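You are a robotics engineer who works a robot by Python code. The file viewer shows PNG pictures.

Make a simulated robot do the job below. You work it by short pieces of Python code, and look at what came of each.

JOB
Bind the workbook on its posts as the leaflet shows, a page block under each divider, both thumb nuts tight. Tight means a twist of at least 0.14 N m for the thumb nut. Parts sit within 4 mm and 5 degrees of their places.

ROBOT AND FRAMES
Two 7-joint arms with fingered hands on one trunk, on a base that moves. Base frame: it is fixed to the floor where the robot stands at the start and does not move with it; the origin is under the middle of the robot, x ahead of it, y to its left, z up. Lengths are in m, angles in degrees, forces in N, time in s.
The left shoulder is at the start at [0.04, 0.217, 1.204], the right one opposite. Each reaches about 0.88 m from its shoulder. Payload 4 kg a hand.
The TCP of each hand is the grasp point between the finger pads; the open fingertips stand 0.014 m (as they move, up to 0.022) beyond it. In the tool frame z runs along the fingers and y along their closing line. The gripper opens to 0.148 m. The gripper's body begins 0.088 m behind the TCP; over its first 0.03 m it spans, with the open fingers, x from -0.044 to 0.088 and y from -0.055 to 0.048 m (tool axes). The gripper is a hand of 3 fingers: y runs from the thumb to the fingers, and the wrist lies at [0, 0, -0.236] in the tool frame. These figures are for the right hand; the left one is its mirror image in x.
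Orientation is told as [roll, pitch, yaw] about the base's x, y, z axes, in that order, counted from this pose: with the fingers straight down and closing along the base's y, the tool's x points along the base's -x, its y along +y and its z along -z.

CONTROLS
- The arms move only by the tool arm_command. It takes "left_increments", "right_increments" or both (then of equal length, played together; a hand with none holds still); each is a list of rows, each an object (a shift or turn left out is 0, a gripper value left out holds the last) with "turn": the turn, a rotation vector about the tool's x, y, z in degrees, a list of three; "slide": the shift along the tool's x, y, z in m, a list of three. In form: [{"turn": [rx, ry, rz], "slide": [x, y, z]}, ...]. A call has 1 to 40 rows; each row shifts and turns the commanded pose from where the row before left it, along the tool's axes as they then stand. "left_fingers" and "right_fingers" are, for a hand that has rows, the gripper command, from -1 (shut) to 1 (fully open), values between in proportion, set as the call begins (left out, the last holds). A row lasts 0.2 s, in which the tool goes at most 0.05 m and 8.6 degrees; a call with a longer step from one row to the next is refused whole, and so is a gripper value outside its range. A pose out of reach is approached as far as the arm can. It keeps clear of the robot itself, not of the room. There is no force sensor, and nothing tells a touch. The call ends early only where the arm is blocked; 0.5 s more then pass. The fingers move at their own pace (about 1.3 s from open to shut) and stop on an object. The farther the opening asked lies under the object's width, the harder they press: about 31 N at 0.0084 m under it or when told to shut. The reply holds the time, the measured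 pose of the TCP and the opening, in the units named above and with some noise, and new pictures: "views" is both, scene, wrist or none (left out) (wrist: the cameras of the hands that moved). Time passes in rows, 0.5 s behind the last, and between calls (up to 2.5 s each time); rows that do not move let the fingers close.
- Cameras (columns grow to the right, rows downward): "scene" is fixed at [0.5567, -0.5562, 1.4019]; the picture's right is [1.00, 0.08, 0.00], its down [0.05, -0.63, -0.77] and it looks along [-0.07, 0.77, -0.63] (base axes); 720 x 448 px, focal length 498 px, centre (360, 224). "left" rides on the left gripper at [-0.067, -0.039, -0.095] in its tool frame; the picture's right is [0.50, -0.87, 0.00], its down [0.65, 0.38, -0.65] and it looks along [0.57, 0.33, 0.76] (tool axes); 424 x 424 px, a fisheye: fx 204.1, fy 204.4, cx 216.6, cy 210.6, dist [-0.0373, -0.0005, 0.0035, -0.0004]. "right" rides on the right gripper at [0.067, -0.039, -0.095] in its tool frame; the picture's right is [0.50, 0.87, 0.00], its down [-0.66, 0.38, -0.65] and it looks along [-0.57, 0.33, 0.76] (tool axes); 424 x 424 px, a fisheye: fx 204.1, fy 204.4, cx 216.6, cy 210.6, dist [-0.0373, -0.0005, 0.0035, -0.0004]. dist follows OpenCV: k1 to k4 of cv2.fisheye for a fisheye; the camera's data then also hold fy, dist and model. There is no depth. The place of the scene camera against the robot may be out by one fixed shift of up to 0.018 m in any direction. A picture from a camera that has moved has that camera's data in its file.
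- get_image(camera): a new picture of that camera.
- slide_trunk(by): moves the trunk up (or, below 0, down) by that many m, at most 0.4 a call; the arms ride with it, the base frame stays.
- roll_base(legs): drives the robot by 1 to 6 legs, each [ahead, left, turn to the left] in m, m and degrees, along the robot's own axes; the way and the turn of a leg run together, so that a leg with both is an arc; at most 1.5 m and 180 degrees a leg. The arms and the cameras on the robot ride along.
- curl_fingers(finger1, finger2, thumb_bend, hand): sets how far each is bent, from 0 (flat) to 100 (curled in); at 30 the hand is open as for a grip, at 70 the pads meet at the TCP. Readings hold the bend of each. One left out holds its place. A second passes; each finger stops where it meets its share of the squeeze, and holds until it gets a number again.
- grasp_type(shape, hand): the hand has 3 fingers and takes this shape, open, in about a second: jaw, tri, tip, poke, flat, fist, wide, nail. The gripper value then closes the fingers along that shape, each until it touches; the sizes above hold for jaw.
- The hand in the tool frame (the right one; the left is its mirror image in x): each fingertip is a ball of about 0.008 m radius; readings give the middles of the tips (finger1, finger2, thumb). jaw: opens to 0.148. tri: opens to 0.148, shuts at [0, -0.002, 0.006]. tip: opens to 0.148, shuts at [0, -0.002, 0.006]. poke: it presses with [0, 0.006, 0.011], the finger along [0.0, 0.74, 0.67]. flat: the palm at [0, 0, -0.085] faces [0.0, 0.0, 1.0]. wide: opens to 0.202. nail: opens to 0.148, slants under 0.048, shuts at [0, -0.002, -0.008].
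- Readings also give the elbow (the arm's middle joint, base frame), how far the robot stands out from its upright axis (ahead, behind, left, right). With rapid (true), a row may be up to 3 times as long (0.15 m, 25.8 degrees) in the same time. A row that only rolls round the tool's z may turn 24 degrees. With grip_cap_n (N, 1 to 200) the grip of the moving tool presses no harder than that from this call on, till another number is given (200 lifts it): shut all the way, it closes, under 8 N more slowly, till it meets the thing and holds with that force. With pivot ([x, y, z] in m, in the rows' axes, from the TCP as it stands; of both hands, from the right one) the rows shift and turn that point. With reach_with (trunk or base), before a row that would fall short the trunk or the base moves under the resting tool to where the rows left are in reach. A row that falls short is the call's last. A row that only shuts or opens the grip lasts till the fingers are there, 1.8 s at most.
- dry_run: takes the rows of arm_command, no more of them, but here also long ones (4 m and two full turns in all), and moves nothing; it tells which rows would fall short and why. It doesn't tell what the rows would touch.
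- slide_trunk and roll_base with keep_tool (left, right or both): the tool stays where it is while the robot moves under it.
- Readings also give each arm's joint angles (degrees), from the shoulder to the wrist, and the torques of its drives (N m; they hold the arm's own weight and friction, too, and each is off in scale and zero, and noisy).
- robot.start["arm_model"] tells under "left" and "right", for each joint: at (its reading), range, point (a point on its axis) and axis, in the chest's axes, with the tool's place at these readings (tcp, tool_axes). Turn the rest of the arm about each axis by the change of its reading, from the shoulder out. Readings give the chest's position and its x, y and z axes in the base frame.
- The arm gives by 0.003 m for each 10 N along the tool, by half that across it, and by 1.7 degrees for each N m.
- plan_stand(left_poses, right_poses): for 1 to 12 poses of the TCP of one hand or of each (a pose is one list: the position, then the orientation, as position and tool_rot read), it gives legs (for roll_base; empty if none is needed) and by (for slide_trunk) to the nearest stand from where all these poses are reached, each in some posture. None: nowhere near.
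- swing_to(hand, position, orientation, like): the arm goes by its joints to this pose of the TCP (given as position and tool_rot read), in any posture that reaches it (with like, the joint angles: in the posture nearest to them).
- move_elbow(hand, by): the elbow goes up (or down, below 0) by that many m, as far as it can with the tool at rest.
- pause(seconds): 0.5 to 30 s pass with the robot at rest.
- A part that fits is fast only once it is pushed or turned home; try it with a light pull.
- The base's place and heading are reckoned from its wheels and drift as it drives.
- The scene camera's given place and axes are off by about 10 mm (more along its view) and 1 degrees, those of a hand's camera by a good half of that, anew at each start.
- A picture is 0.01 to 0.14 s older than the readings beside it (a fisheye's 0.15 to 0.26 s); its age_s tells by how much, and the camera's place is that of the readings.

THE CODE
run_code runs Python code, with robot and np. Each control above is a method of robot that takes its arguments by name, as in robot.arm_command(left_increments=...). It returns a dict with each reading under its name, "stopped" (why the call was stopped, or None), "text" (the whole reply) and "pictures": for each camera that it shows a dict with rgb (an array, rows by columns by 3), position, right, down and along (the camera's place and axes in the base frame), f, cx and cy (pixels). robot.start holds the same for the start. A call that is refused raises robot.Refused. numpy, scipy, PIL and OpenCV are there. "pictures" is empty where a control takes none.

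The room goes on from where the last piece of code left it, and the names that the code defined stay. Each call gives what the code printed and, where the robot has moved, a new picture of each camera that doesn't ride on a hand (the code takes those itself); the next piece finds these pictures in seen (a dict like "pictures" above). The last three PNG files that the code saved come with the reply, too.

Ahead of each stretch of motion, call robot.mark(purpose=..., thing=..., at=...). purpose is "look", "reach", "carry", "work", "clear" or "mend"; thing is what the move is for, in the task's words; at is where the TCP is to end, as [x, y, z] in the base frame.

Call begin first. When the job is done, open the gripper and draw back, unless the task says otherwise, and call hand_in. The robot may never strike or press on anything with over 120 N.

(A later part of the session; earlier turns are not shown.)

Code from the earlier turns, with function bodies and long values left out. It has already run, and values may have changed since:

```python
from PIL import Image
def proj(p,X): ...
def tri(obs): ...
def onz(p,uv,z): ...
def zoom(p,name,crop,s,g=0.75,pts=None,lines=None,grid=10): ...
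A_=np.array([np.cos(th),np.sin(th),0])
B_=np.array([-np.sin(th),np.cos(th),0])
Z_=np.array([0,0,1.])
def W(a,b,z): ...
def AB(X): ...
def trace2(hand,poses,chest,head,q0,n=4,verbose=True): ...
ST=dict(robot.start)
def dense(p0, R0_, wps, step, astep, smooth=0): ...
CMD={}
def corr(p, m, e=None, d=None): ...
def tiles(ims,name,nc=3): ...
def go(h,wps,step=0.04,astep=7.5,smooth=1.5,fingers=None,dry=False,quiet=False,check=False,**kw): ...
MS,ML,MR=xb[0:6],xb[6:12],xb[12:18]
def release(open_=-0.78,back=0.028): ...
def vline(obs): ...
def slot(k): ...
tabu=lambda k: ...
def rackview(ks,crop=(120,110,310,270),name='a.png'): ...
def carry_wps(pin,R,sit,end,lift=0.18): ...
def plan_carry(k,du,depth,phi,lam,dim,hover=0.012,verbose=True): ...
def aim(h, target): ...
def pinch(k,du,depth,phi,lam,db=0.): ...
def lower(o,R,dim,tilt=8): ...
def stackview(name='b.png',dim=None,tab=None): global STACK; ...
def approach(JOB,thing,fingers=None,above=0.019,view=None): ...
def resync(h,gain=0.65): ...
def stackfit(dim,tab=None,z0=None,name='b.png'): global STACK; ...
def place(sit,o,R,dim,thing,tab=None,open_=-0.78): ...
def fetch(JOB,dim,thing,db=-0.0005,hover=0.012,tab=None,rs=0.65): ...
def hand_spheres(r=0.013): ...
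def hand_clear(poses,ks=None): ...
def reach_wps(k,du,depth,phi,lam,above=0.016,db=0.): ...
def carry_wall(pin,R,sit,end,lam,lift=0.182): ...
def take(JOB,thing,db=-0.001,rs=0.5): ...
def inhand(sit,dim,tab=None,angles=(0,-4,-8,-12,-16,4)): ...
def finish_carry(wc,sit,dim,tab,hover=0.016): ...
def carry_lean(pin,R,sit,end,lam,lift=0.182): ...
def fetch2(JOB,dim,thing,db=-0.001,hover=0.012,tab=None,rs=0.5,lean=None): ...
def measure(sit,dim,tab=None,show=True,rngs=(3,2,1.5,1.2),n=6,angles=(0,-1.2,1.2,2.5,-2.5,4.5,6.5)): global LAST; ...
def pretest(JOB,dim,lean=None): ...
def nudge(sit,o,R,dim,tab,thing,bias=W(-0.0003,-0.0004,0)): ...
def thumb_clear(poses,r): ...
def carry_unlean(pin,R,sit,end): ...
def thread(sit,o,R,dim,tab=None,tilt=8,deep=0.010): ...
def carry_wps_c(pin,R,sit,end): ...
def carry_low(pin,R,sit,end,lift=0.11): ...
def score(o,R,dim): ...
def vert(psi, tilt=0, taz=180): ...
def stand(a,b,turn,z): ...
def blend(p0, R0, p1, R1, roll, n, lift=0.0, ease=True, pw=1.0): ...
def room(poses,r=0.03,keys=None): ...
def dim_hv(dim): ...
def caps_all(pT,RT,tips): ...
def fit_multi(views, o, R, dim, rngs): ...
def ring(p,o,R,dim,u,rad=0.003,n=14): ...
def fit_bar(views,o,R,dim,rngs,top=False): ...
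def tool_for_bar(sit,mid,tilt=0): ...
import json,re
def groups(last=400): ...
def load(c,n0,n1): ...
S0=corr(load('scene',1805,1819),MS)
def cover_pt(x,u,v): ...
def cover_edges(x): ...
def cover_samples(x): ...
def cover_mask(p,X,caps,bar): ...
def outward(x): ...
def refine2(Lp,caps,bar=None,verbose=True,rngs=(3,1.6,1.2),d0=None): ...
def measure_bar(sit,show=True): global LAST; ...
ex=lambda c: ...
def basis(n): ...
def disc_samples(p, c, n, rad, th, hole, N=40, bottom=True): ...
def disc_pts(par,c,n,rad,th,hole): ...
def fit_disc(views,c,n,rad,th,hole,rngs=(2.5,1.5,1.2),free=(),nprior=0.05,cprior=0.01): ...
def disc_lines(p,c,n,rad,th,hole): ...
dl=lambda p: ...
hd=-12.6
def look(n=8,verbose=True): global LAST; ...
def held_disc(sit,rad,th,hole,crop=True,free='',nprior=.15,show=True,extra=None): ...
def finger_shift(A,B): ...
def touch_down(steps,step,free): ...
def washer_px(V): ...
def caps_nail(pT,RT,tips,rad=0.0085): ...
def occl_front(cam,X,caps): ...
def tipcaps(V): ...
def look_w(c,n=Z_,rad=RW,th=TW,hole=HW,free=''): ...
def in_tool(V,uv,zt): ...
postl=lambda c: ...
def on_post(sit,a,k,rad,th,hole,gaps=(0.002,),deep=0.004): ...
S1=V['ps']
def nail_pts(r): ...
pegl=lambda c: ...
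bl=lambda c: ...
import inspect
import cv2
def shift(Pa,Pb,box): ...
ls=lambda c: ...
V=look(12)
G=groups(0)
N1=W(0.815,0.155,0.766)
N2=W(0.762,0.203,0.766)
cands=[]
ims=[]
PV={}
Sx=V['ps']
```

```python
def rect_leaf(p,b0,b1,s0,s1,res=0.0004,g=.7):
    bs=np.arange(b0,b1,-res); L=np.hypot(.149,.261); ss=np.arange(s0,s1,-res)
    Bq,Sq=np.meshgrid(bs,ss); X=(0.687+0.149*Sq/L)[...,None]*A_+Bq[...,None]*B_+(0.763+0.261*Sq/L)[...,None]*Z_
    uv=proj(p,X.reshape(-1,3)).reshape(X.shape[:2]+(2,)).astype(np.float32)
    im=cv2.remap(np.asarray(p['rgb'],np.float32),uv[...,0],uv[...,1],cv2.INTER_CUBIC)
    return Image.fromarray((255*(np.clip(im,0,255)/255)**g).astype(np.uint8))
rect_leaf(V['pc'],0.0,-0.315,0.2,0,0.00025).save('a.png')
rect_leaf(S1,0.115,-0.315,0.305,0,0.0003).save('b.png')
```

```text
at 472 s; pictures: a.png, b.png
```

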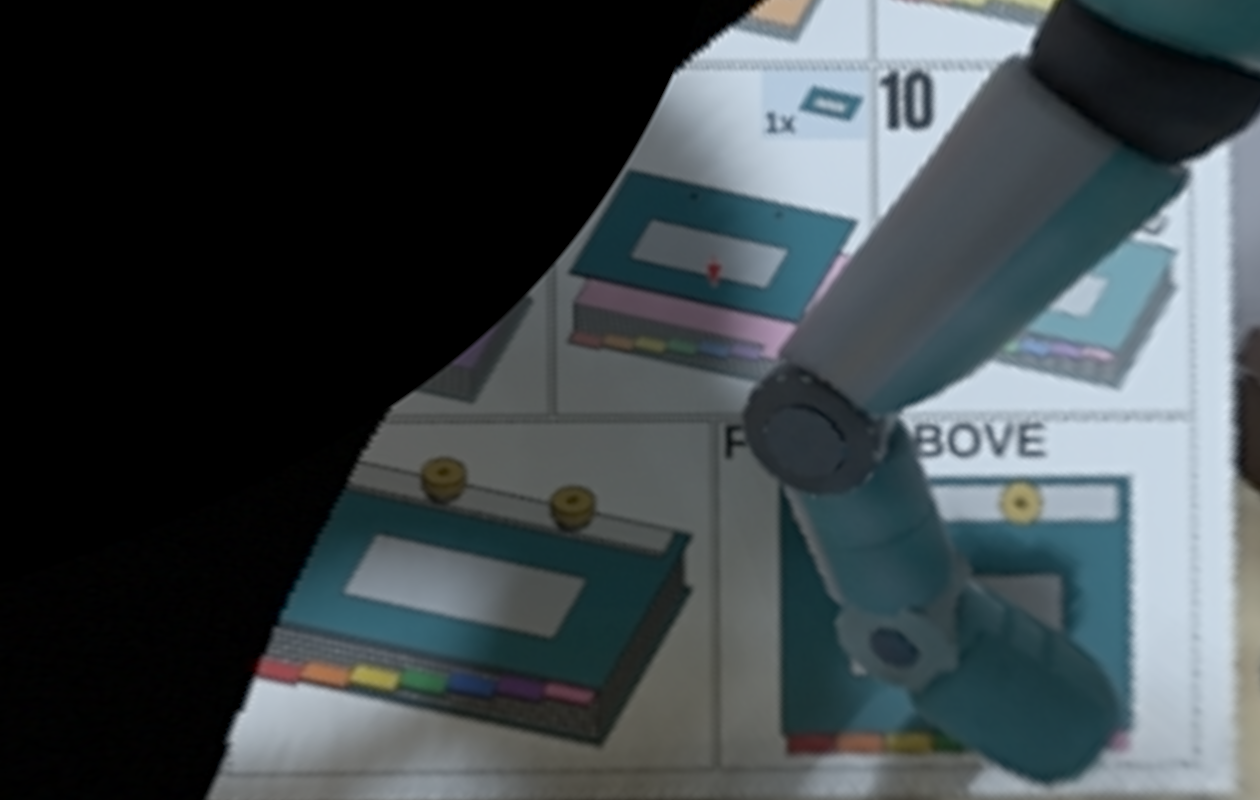

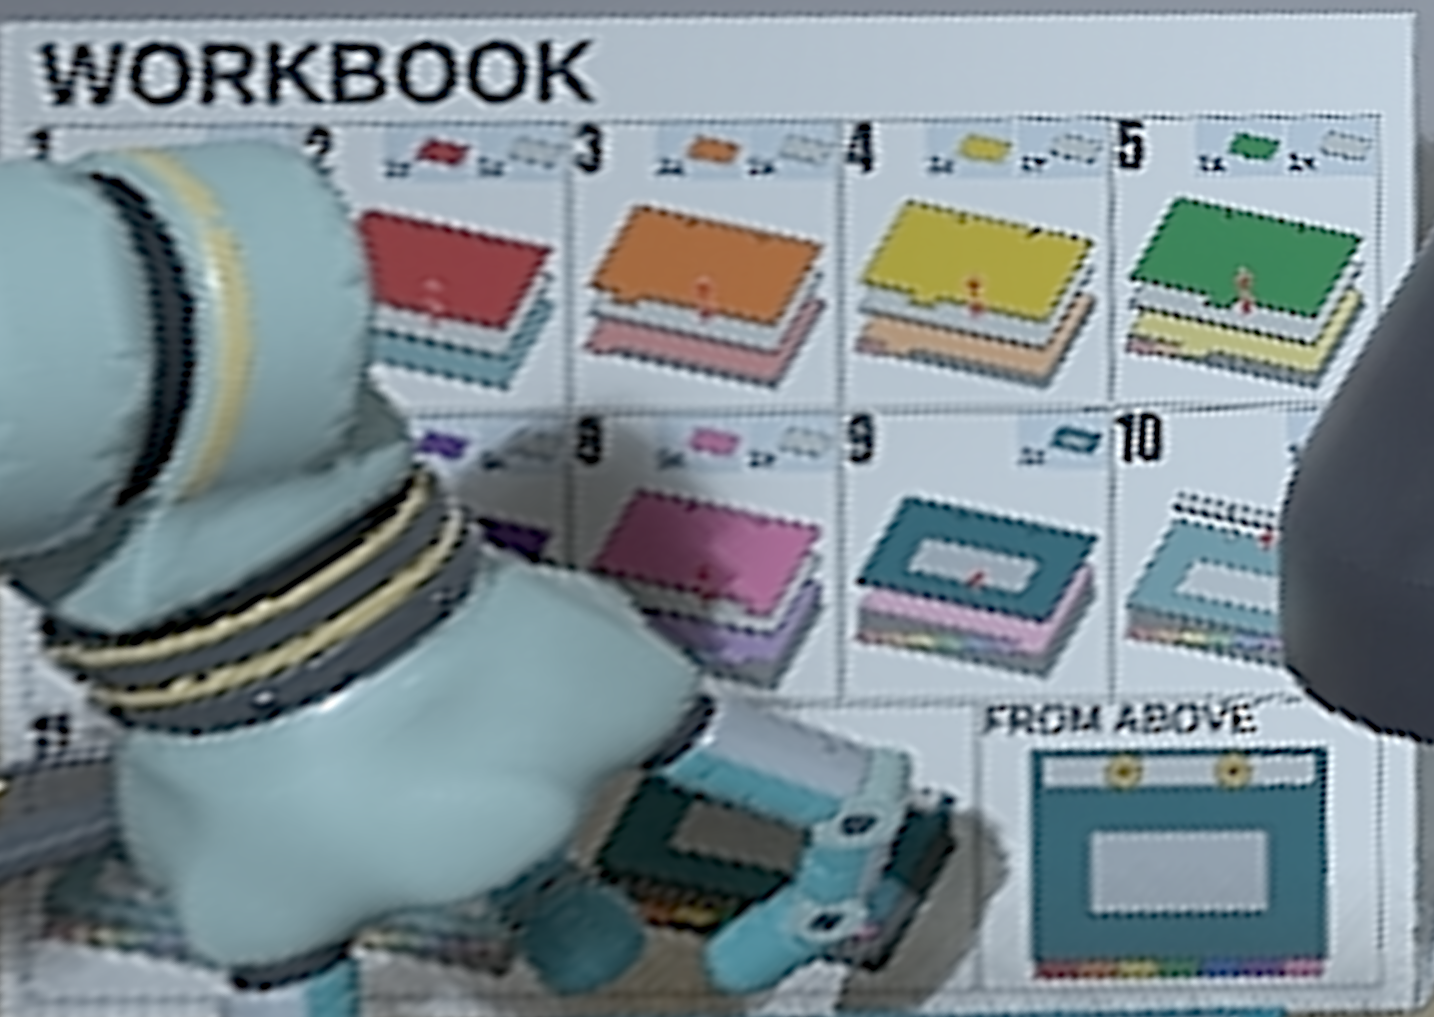

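```python
a1=rect_leaf(V['pc'],-0.08,-0.165,0.10,0.05,0.00008,.55); a1.save('a.png')
C=W(0.687+0.149*0.17,0.03,0.763+0.261*0.17); best=[]
for k,ns in G:
    if k[0]=='left' and k[1] is not None and len(ns)>=5:
        j=json.load(open(f'pics/{ns[-1]}_{k[0]}.json')); p={kk:(np.array(v) if isinstance(v,list) else v) for kk,v in j.items()}
        d=C-p['position']; ang=np.degrees(np.arccos(d@p['along']/np.linalg.norm(d)))
        if ang<58: best.append((round(np.linalg.norm(d),3),ns[0],ns[-1],round(ang),AB(p['position']).round(2).tolist()))
best.sort(); print(best[:30])
ims=[rect_leaf(corr(load('left',b[1],b[2]),ML),0.115,-0.07,0.105,0,0.0003,.55) for b in best[:9]]
tiles(ims,'b.png',3)
```

```text
[(np.float64(0.313), 307, 315, 16, [0.48, 0.06, 1.01]), (np.float64(0.315), 287, 295, 16, [0.48, 0.06, 1.02]), (np.float64(0.318), 676, 682, 20, [0.48, 0.05, 1.03]), (np.float64(0.327), 1443, 1449, 12, [0.48, 0.09, 1.03]), (np.float64(0.328), 268, 276, 14, [0.48, 0.06, 1.03]), (np.float64(0.328), 639, 646, 52, [0.4, -0.04, 0.89]), (np.float64(0.331), 325, 333, 15, [0.48, 0.07, 1.04]), (np.float64(0.331), 624, 631, 51, [0.41, -0.04, 0.91]), (np.float64(0.331), 854, 860, 9, [0.48, 0.1, 1.04]), (np.float64(0.335), 214, 222, 14, [0.44, 0.07, 1.0]), (np.float64(0.335), 235, 265, 14, [0.44, 0.07, 1.0]), (np.float64(0.335), 1548, 1554, 26, [0.48, 0.15, 1.02]), (np.float64(0.34), 608, 615, 50, [0.4, -0.05, 0.93]), (np.float64(0.342), 592, 599, 50, [0.4, -0.05, 0.93]), (np.float64(0.344), 1999, 2008, 26, [0.6, -0.27, 0.93]), (np.float64(0.344), 2019, 2028, 27, [0.6, -0.27, 0.93]), (np.float64(0.345), 1213, 1219, 9, [0.51, 0.17, 1.05]), (np.float64(0.347), 1979, 1988, 26, [0.6, -0.27, 0.94]), (np.float64(0.354), 924, 931, 58, [0.4, -0.11, 0.91]), (np.float64(0.354), 1528, 1534, 24, [0.48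, 0.15, 1.04]), (np.float64(0.356), 2038, 2045, 22, [0.6, -0.27, 0.96]), (np.float64(0.363), 662, 666, 51, [0.37, -0.04, 0.89]), (np.float64(0.369), 1574, 1579, 11, [0.48, 0.2, 1.04]), (np.float64(0.379), 1723, 1729, 13, [0.48, 0.22, 1.04]), (np.float64(0.379), 1939, 1949, 21, [0.55, -0.28, 0.96]), (np.float64(0.379), 1960, 1969, 21, [0.55, -0.28, 0.96]), (np.float64(0.397), 147, 154, 17, [0.42, 0.08, 1.07]), (np.float64(0.397), 164, 208, 17, [0.42, 0.08, 1.07]), (np.float64(0.401), 1644, 1650, 20, [0.48, 0.27, 1.03]), (np.float64(0.414), 1295, 1301, 21, [0.47, 0.29, 1.03])]
at 472 s; pictures: a.png, b.png
```

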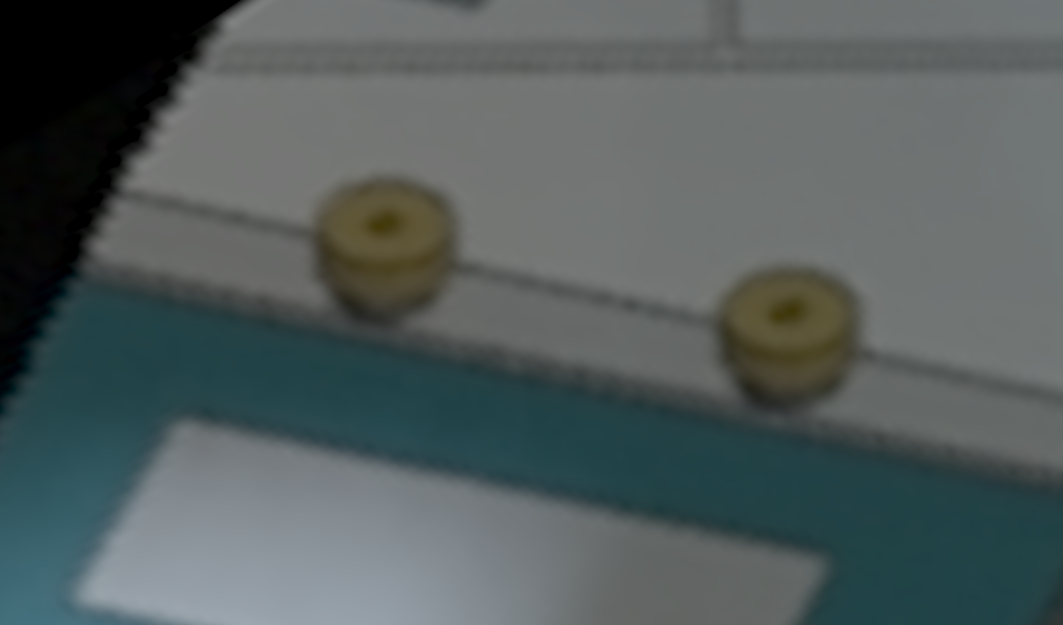

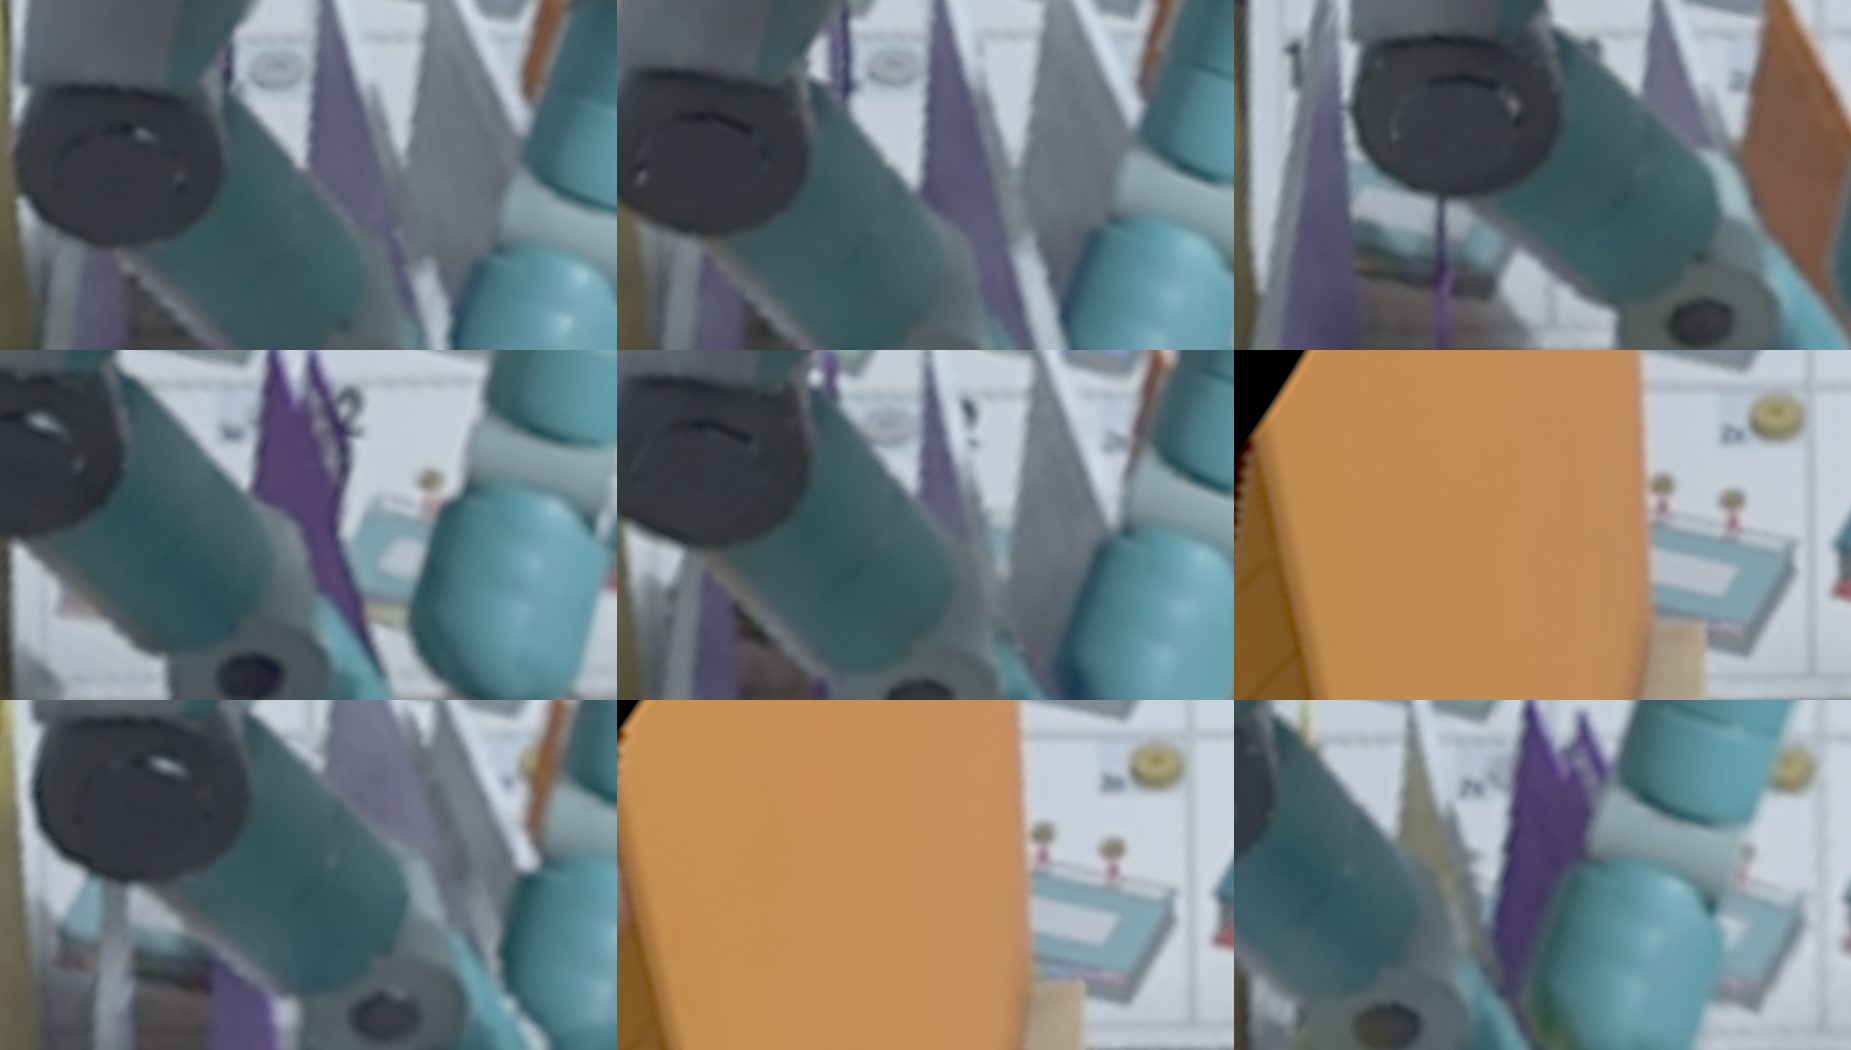

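```python
print(ST['text'][:1500])
for z in (0.771,0.775,0.779):
    print(z,'scene',AB(onz(V['ps'],np.array((435,157.)),z)).round(4),'| n1',AB(onz(PV[1644],np.array((246.8,256.5)),z)).round(4),AB(onz(PV[1548],np.array((255.2,268.6)),z)).round(4),'| n2',AB(onz(PV[1548],np.array((263,240.)),z)).round(4))
N2=onz(V['ps'],np.array((435,157.)),0.775)
p,Rc=CMD['left']; Rn=vert(-60)
w=[(W(0.635,-0.19,0.875),vert(-112)),(W(0.64,0.11,0.875),vert(-72)),(W(0.70,0.195,0.86),vert(-62)),(N2+W(-0.006,0.002,0.04),Rn)]
poses=dense(p,Rc,w,0.045,7,2); print(len(poses),room(poses,0.027))
q,o=trace2('left',poses,np.array(ST['chest position']),hd,ST['left_joint angles'])
print(go('left',w,step=0.045,smooth=2,dry=True), go('left',w+[(N2-Z_*0.012,Rn)],step=0.045,smooth=2,dry=True))
```

```text
t: 471.7
left_position: [0.686, -0.0069, 0.8502]
left_tool_rot: [-0.1, 0.1, 170.1]
left_finger_gap: 0.0318
left_shape: nail
left_bend: [66.0, 65.0, 54.0]
left_fingertips: [[-0.0211, 0.0117, -0.0092], [0.0207, 0.0119, -0.0079], [-0.0005, -0.0252, -0.0073]]
left_joint angles: [31.6, 32.3, -41.3, 96.3, 87.2, -123.9, -5.5]
left_joint torques: [13.2, 6.02, 6.34, 4.35, -0.18, -0.03, -0.01]
left_elbow: [0.4899, 0.1964, 1.061]
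right_position: [0.5277, -0.4413, 0.8796]
right_tool_rot: [-9.4, -44.7, 30.0]
right_finger_gap: 0.148
right_shape: jaw
right_bend: [30.0, 30.0, 30.0]
right_fingertips: [[0.0711, 0.0412, 0.0054], [-0.0704, 0.0414, 0.0056], [0.0004, -0.083, 0.0059]]
right_joint angles: [19.7, 62.0, -66.5, 125.2, 16.7, -47.7, -32.2]
right_joint torques: [6.64, 8.85, 4.07, 3.49, -0.37, 0.32, -0.13]
right_elbow: [0.1791, -0.6786, 1.141]
left joints allow a turn about the tool's z of: [160.0, -180.0]
trunk travel left (down, up): [-0.49, 0.015]
robot x, y, heading: [0.1825, -0.1336, -12.5]
stands out: [0.533, 0.276, 0.475, 0.599]
chest position: [0.1875, -0.1404, 1.3199]
chest axes: [[0.9758, -0.2187, -0.0032], [0.2187, 0.9758, 0.0005], [0.0031, -0.0012, 1.0]]
0.771 scene [0.7628 0.2064 0.771 ] | n1 [0.8234 0.1538 0.771 ] [0.822  0.1527 0.771 ] | n2 [0.7634 0.1968 0.771 ]
0.775 scene [0.7599 0.2004 0.775 ] | n1 [0.818  0.1556 0.775 ] [0.8163 0.1528 0.775 ] | n2 [0.7587 0.1961 0.775 ]
0.779 scene [0.7571 0.1944 0.779 ] | n1 [0.8127 0.1574 0.779 ] [0.8107 0.1528 0.779 ] | n2 [0.754  0.1955 0.779 ]
14 {'stack': 0.037, 'rack': 0.053, 'table': 0.053, 'postL': 0.035, 'postR': 0.024, 'bar': 0.034, 'leaflet': 0.029, 'walls': 0.05}
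[ 0.639 -0.23   0.855] [  42.   41.  -61.   97.   90. -108.   -4.] 0.0 47 elbow [0.57 0.04 1.11] wrist [ 0.64 -0.23  1.09]
[ 0.637 -0.201  0.866] [  41.   46.  -61.  102.   91. -107.    1.] 0.0 42 elbow [0.57 0.07 1.13] wrist [ 0.64 -0.2   1.1 ]
[ 0.636 -0.158  0.874] [  39.   53.  -60.  107.   92. -104.    5.] 0.0 37 elbow [0.56 0.11 1.14] wrist [ 0.64 -0.16  1.11]
[ 0.636 -0.114  0.875] [ 36.  59. -59. 109.  91. -99.   6.] 0.0 35 elbow [0.55 0.15 1.16] wrist [ 0.64 -0.11  1.11]
[ 0.637 -0.07   0.875] [ 32.  65. -57. 111.  90. -93.   6.] 0.0 33 elbow [0.54 0.18 1.18] wrist [ 0.64 -0.07  1.11]
[ 0.638 -0.025  0.875] [ 28.  72. -56. 111.  89. -86.   5.] 0.0 33 elbow [0.52 0.21 1.21] wrist [ 0.64 -0.03  1.11]
[0.638 0.019 0.875] [ 23.  78. -55. 110.  89. -78.   3.] 0.0 33 elbow [0.51 0.23 1.24] wrist [0.64 0.02 1.11]
[0.639 0.064 0.875] [ 19.  83. -56. 108.  90. -69.   1.] 0.0 34 elbow [0.5  0.25 1.26] wrist [0.64 0.06 1.11]
[0.646 0.106 0.873] [ 17.  87. -57. 103.  92. -61.  -4.] 0.0 37 elbow [0.49 0.26 1.29] wrist [0.65 0.11 1.11]
[0.665 0.145 0.869] [ 16.  88. -58.  96.  98. -57. -11.] 0.0 42 elbow [0.49 0.26 1.29] wrist [0.66 0.14 1.1 ]
[0.691 0.177 0.86 ] [ 16.  86. -57.  85. 105. -58. -18.] 0.0 51 elbow [0.49 0.26 1.28] wrist [0.69 0.18 1.1 ]
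[0.721 0.196 0.842] [ 18.  80. -55.  72. 109. -62. -25.] 0.0 55 elbow [0.5  0.24 1.24] wrist [0.72 0.2  1.08]
[0.745 0.201 0.823] [ 22.  74. -53.  60. 109. -66. -29.] 0.0 55 elbow [0.51 0.22 1.21] wrist [0.74 0.2  1.06]
[0.754 0.202 0.815] [ 23.  71. -52.  55. 109. -68. -32.] 0.0 53 elbow [0.52 0.21 1.2 ] wrist [0.75 0.2  1.05]
14 every row is in reach
16 every row is in reach
True True
at 472 s; pictures: scene
```

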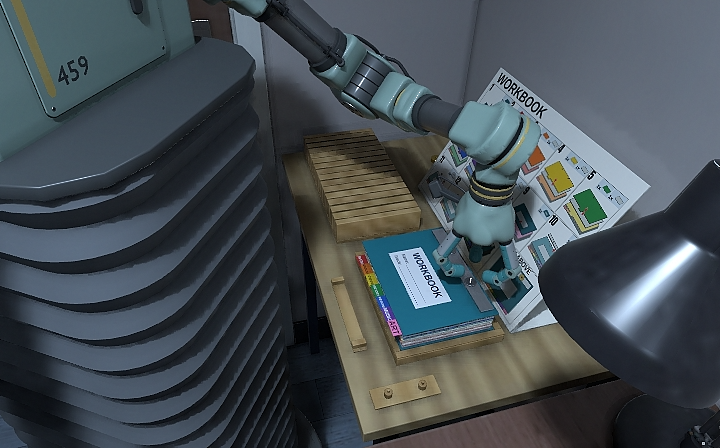

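```python
N2=W(0.7595,0.199,0.775)
w=[(W(0.630,-0.19,0.872),vert(-112)),(W(0.632,0.11,0.872),vert(-72)),(W(0.69,0.198,0.858),vert(-62)),(N2+W(-0.008,0.002,0.032),Rn)]
poses=dense(p,Rc,w,0.045,7,2); print(len(poses),room(poses,0.027))
robot.mark(purpose='reach',thing='thumb nut',at=(N2-Z_*0.012).tolist())
go('left',w,step=0.045,smooth=2,fingers=-0.486)
V=look(14); print(AB(V['pF']).round(4),AB(V['pT']).round(4),ST['left_fingertips'])
zoom(V['pc'],'a.png',(0,0,424,424),3,.6,grid=20)
zoom(V['pc'],'b.png',(170,150,310,270),10,.5)
```

```text
15 {'stack': 0.036, 'rack': 0.047, 'table': 0.045, 'postL': 0.033, 'postR': 0.023, 'bar': 0.033, 'leaflet': 0.026, 'walls': 0.052}
t 475.4 left ab [0.7552 0.2024 0.8074] gap 0.0368 q [7.6, 60.1, -10.0, 54.9, 90.7, -86.3, -29.1] elbow [0.49 0.2  1.14] chest z 1.3205 stopped None | err mm [3.7 1.4 0.4] deg [ 0.12  0.19 -0.1 ]
  cam fix 0 0 [0. 0. 0.] [0. 0. 0.]
[0.7539 0.2029 0.8064] [0.7539 0.2029 0.8064] [[-0.0242, 0.0143, -0.0071], [0.0225, 0.013, -0.0079], [-0.0002, -0.0279, -0.008]]
at 475 s; pictures: scene, a.png, b.png
```

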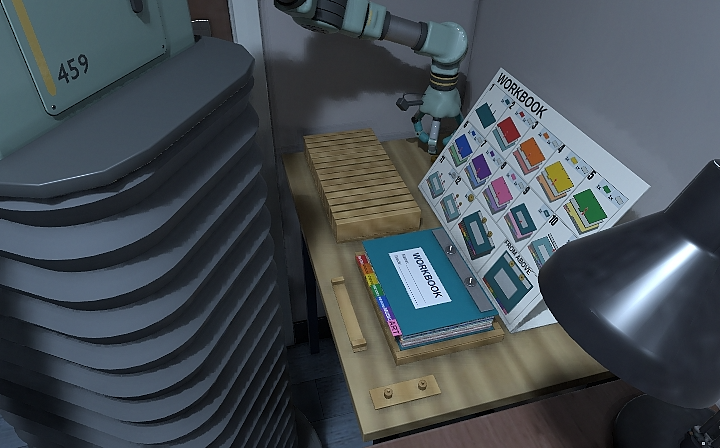

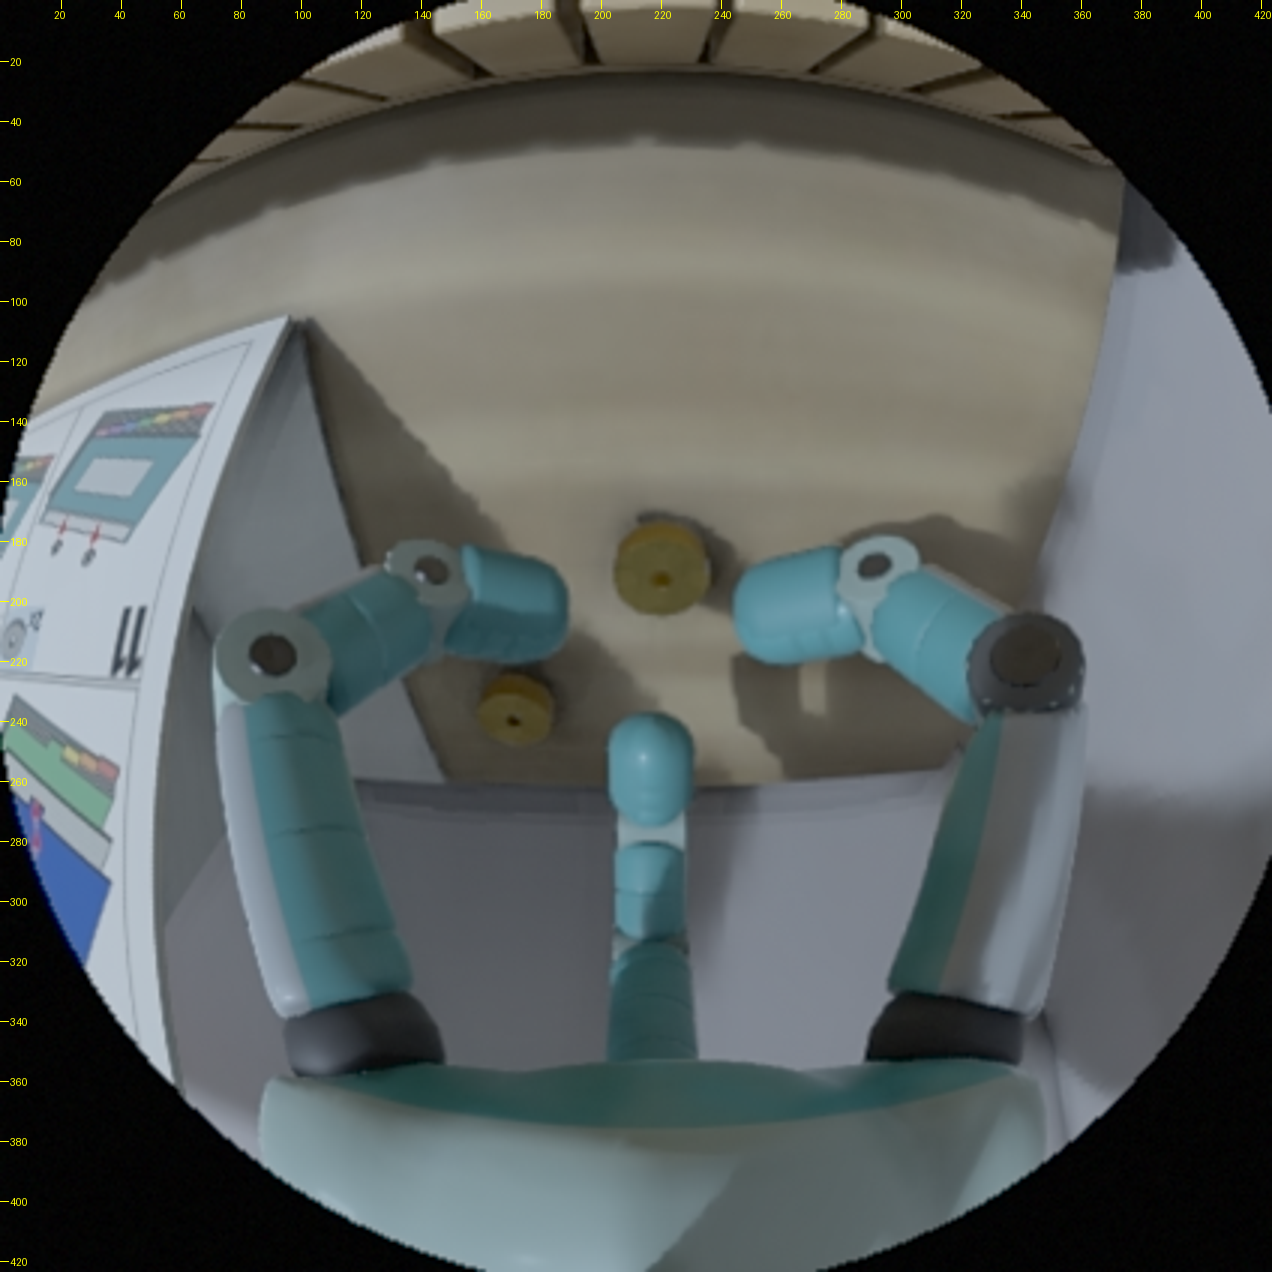

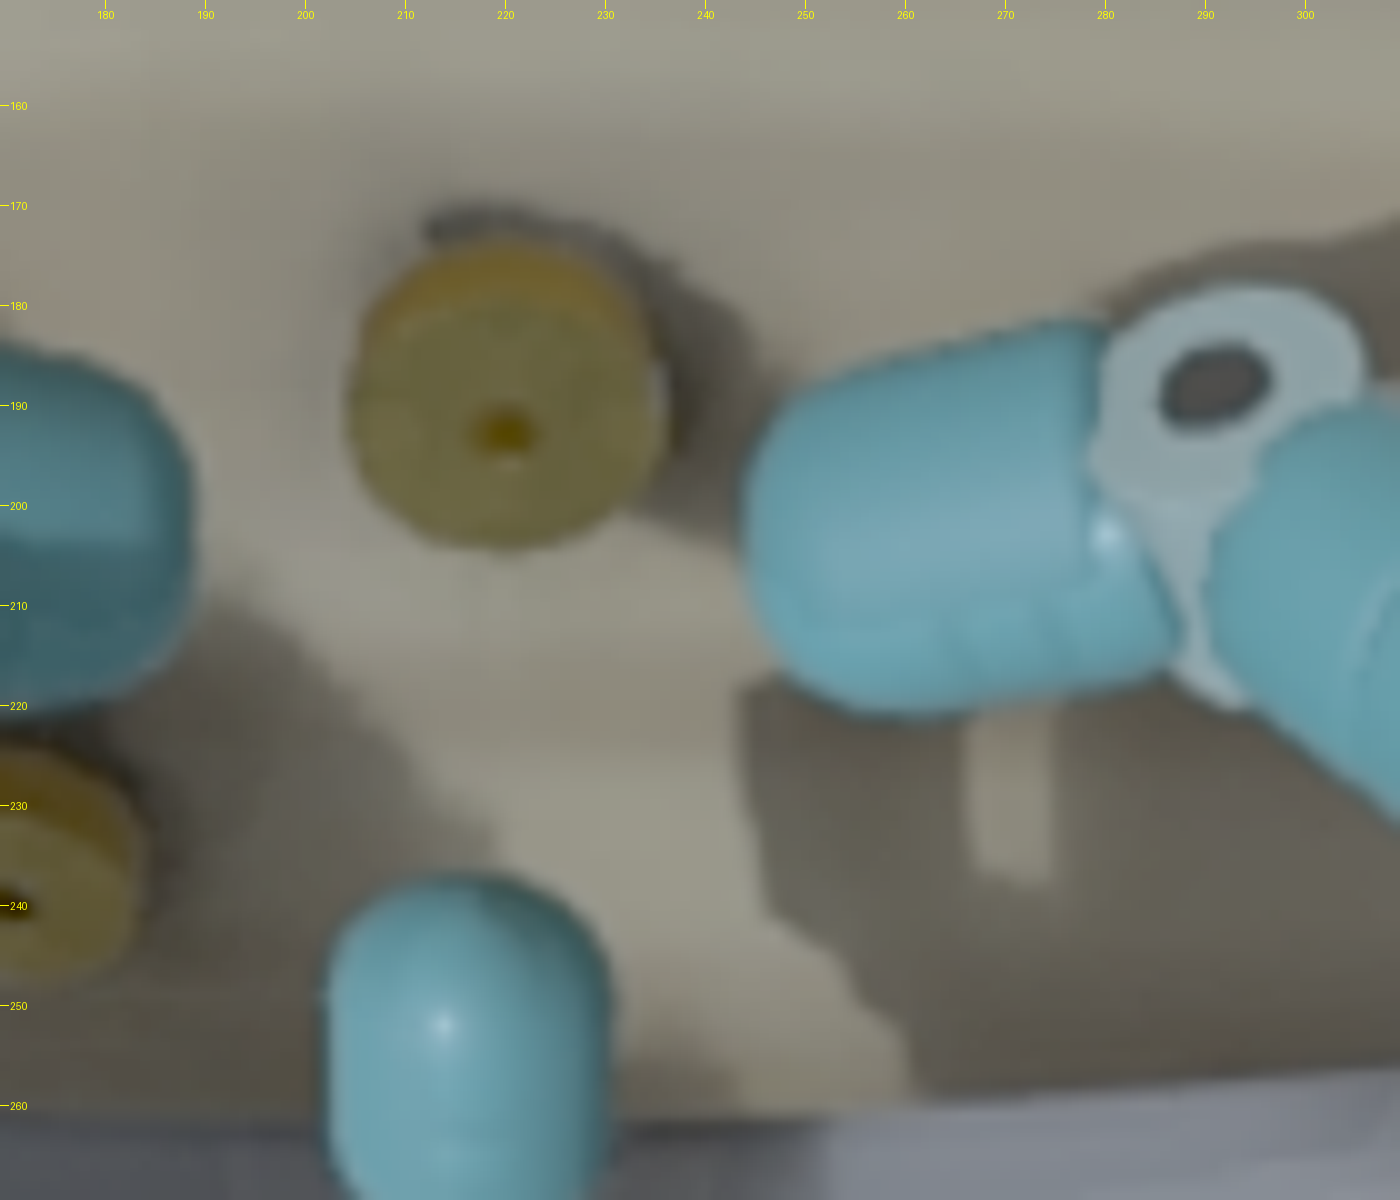

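```python
VN=V
c,e=tri([(V['pc'],np.array((220.1,193.0))),(corr(S0,MS) if 'd' not in S0 else S0,np.array((435,157.)))]); print(AB(c).round(4),e)
c,e=tri([(V['pc'],np.array((220.1,193.0))),(V['ps'],np.array((435,157.)))]); print(AB(c).round(4),e)
tc=tipcaps(V); fits=[]
for z in (0.773,0.776,0.779):
  for uv in ((220.1,193.0),(170.4,240.0)):
    c=onz(V['pc'],np.array(uv),z)
    a,s=fit_disc([(V['pc'],1,tc)],c,Z_,0.012,0.008,0.002,rngs=(3,2,1.5,1.2),free='rt',nprior=.003,cprior=.0003); print(z,AB(c).round(4),AB(a[0]).round(4),np.round(a[2:],4),s); fits.append(a)
ls=lambda p_:disc_lines(p_,*fits[2])+disc_lines(p_,*fits[3])
tiles([zoom(V['pc'],None,(195,165,250,215),14,.5,lines=ls(V['pc'])),zoom(V['pc'],None,(145,210,200,260),14,.4,lines=ls(V['pc']))],'a.png',2)
tiles([zoom(V['pc'],None,(195,165,250,215),14,.5),zoom(V['pc'],None,(145,210,200,260),14,.4)],'b.png',2)
# leaflet edge, table edge and wall as seen from here
print('leaflet foot',AB(onz(V['pc'],np.array((95.5,105.)),0.763)).round(4),'base edge',[AB(onz(V['pc'],np.array(x,float),0.762)).round(4) for x in ((100,110),(118,180),(148,259))],'table back',AB(onz(V['pc'],np.array((250,261.)),0.761)).round(4))
```

```text
[0.7651 0.2048 0.7609] [array([-0. , -5.4]), array([ 1.5, -1.1])]
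[0.7621 0.2047 0.7723] [array([-0. , -0.2]), array([ 0.1, -0. ])]
0.773 [0.7618 0.2046 0.773 ] [0.7616 0.2045 0.7729] [0.0124 0.0083 0.002 ] [(64, 0.85)]
0.773 [0.8188 0.1562 0.773 ] [0.8188 0.1563 0.7729] [0.0126 0.009  0.002 ] [(64, 0.59)]
0.776 [0.7596 0.2046 0.776 ] [0.7594 0.2044 0.7759] [0.0121 0.0081 0.002 ] [(64, 0.87)]
0.776 [0.8153 0.1573 0.776 ] [0.8153 0.1573 0.776 ] [0.0123 0.0088 0.002 ] [(64, 0.59)]
0.779 [0.7573 0.2045 0.779 ] [0.7571 0.2044 0.7789] [0.0118 0.0079 0.002 ] [(64, 0.89)]
0.779 [0.8118 0.1583 0.779 ] [0.8117 0.1584 0.779 ] [0.012  0.0086 0.002 ] [(64, 0.59)]
leaflet foot [0.684  0.1113 0.763 ] base edge [array([0.6891, 0.114 , 0.762 ]), array([0.754 , 0.1151, 0.762 ]), array([0.8703, 0.1163, 0.762 ])] table back [0.8726 0.2429 0.761 ]
at 475 s; pictures: a.png, b.png
```

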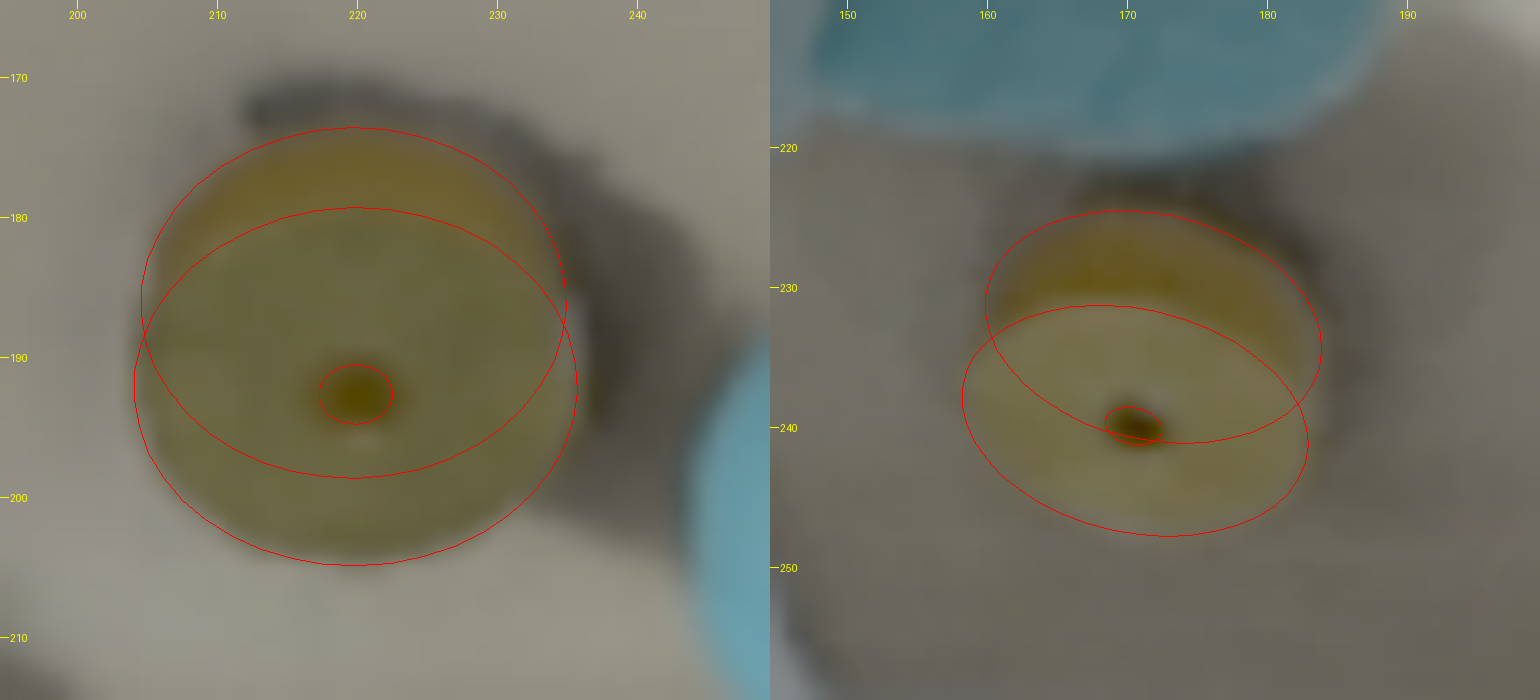

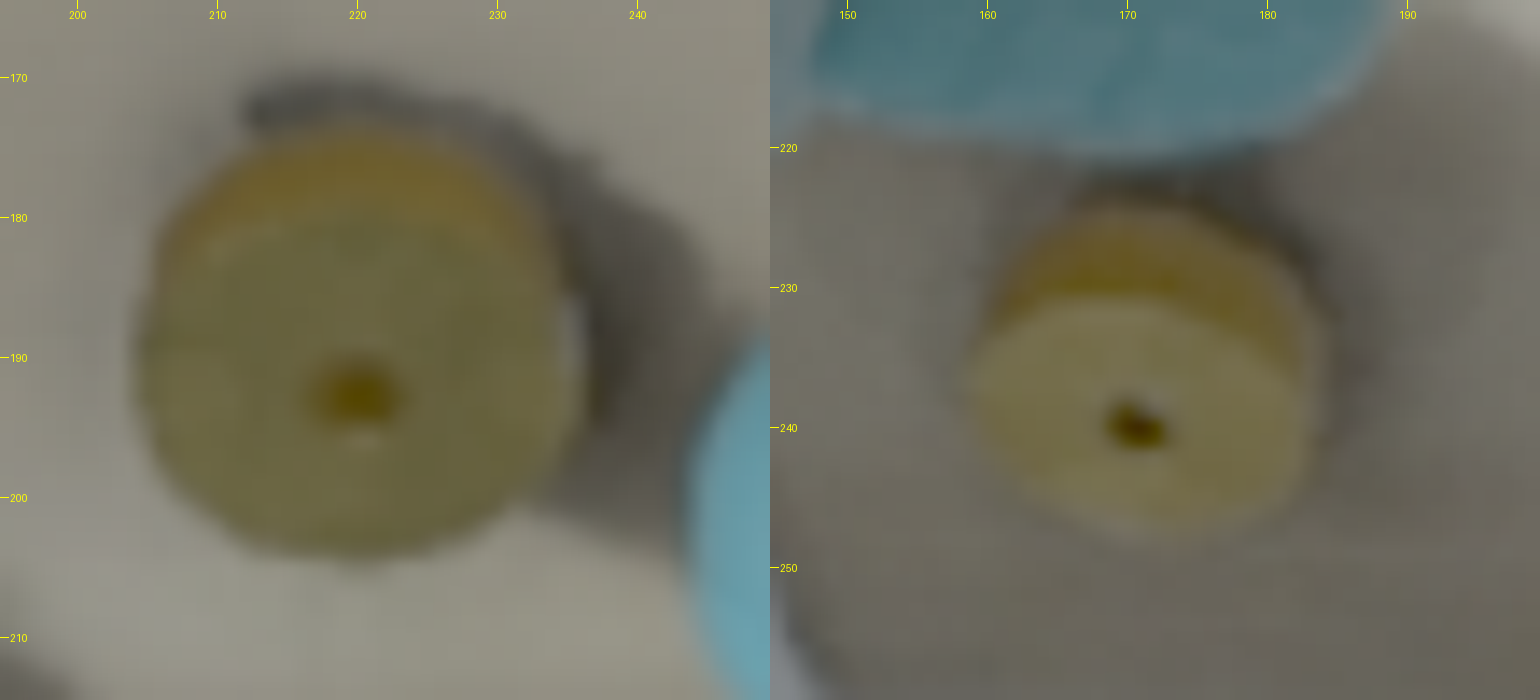

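```python
p,Rc=CMD['left']; d=W(0.7603,0.2046,0.7665)-V['pF']
go('left',[(p+d*[1,1,0.5],Rc,0.012),(p+d,Rc,0.007)],smooth=1.2)
V=look(14); print(AB(V['pF']).round(4),ST['left_fingertips'],ST['left_joint torques'])
tiles([zoom(V['pc'],None,(140,170,270,290),7,.5),zoom(V['ps'],None,(410,135,455,180),18,.6)],'a.png',2)
```

```text
t 477.2 left ab [0.7601 0.2045 0.7673] gap 0.0368 q [15.3, 54.3, -11.9, 40.8, 85.1, -81.2, -39.5] elbow [0.51 0.17 1.12] chest z 1.3205 stopped None | err mm [2.2 1.7 0.2] deg [ 0.09  0.05 -0.1 ]
  cam fix 0 0 [0. 0. 0.] [0. 0. 0.]
[0.7601 0.2049 0.7658] [[-0.0242, 0.0143, -0.0071], [0.0225, 0.013, -0.0079], [-0.0002, -0.0279, -0.008]] [7.84, 20.53, 5.26, 2.69, -0.35, 0.17, -0.07]
at 477 s; pictures: scene, a.png
```

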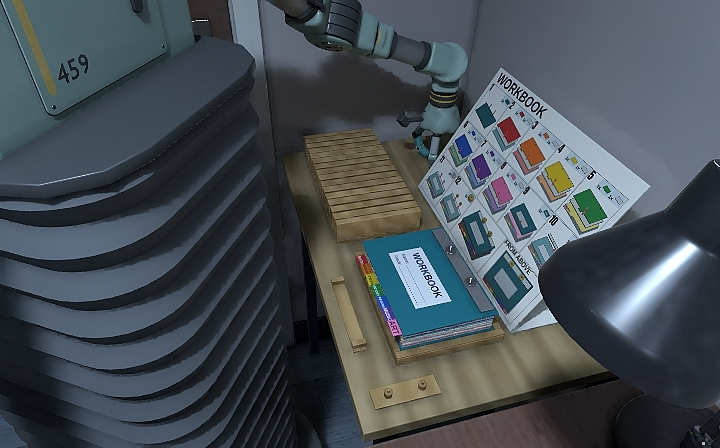

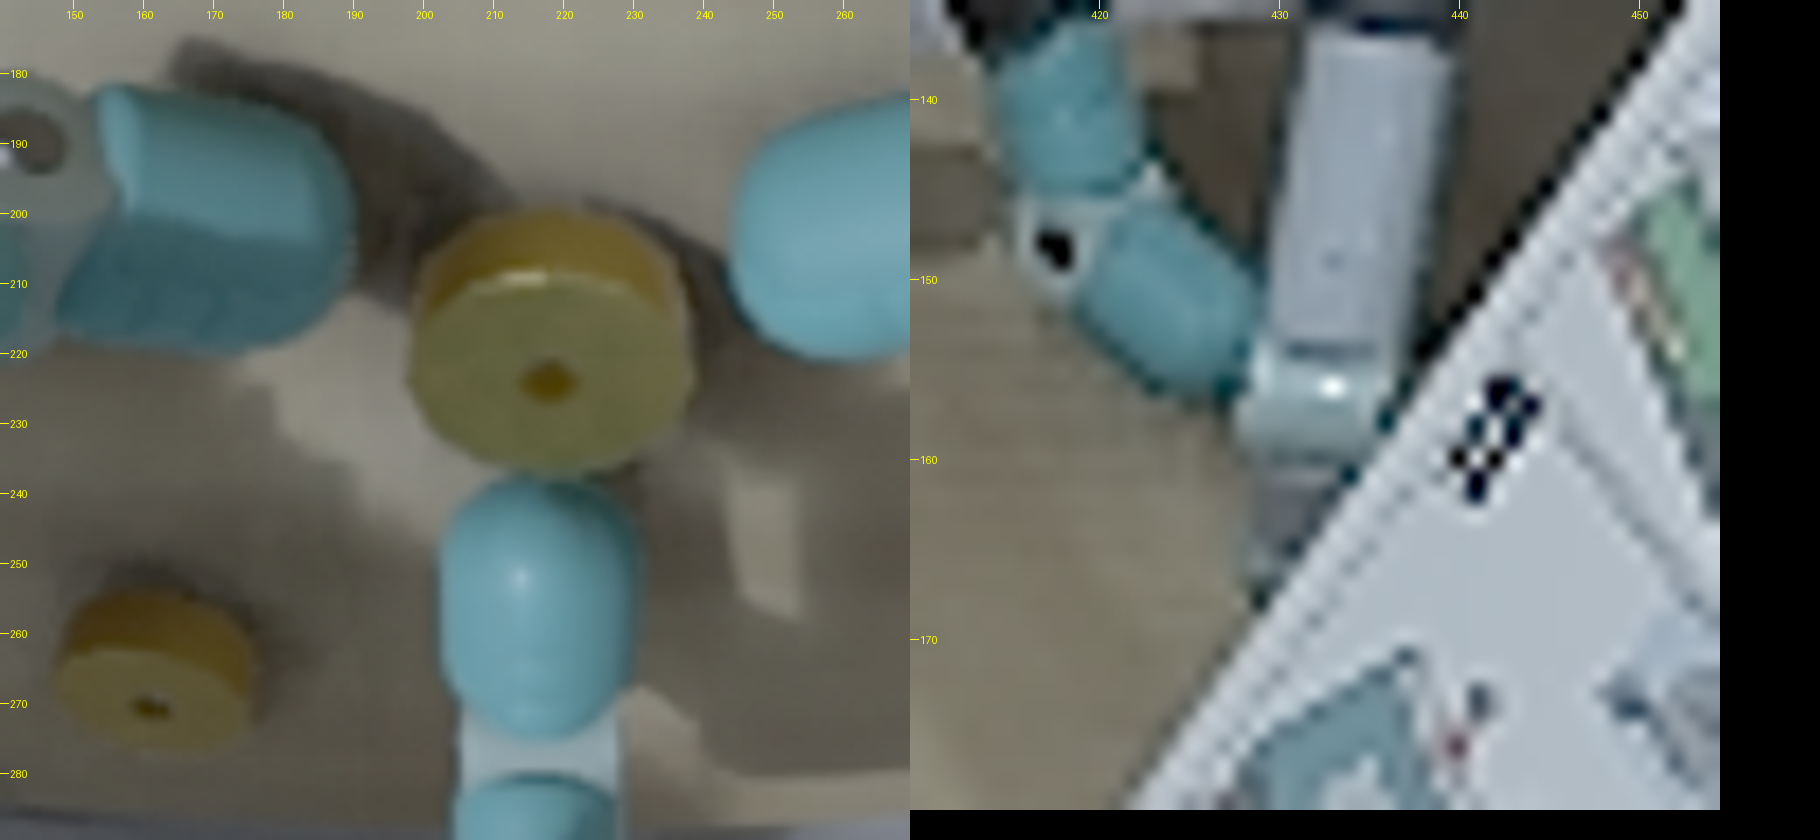

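```python
VN2=V
for u1,u2 in (((220.1,193.0),(217.8,224.1)),((170.6,240.0),(161.0,270.6))):
    c,e=tri([(VN['pc'],np.array(u1)),(V['pc'],np.array(u2))]); print(AB(c).round(4),e)
    a,s=fit_disc([(VN['pc'],1,tipcaps(VN)),(V['pc'],1,tipcaps(V))],c,Z_,0.012,0.008,0.0022,rngs=(3,2,1.5,1.2),free='rt',nprior=.003); print('  ',AB(a[0]).round(4),np.round(a[2:],4),s); fits.append(a)
n2f,n1f=fits[-2:]
print((V['RF'].T@(n2f[0]-V['pF'])*1000).round(1),(AB(n2f[0]-V['pF'])*1000).round(1))
ls=lambda p_:disc_lines(p_,*n2f)+disc_lines(p_,*n1f)
tiles([zoom(V['pc'],None,(190,192,246,244),14,.5,lines=ls(V['pc'])),zoom(V['pc'],None,(140,245,185,285),18,.4)],'a.png',2)
```

```text
[0.7624 0.2046 0.7721] [array([-0., -0.]), array([0., 0.])]
   [0.7616 0.2047 0.7728] [0.0125 0.0084 0.0022] [(64, 0.85), (64, 0.78)]
[0.8217 0.1558 0.7707] [array([0.2, 0.1]), array([-0.2, -0.1])]
   [0.8203 0.1562 0.7718] [0.0123 0.0092 0.0022] [(64, 0.57), (64, 0.44)]
[ 1.1  0.9 -7. ] [ 1.5 -0.2  7. ]
at 477 s; pictures: a.png
```

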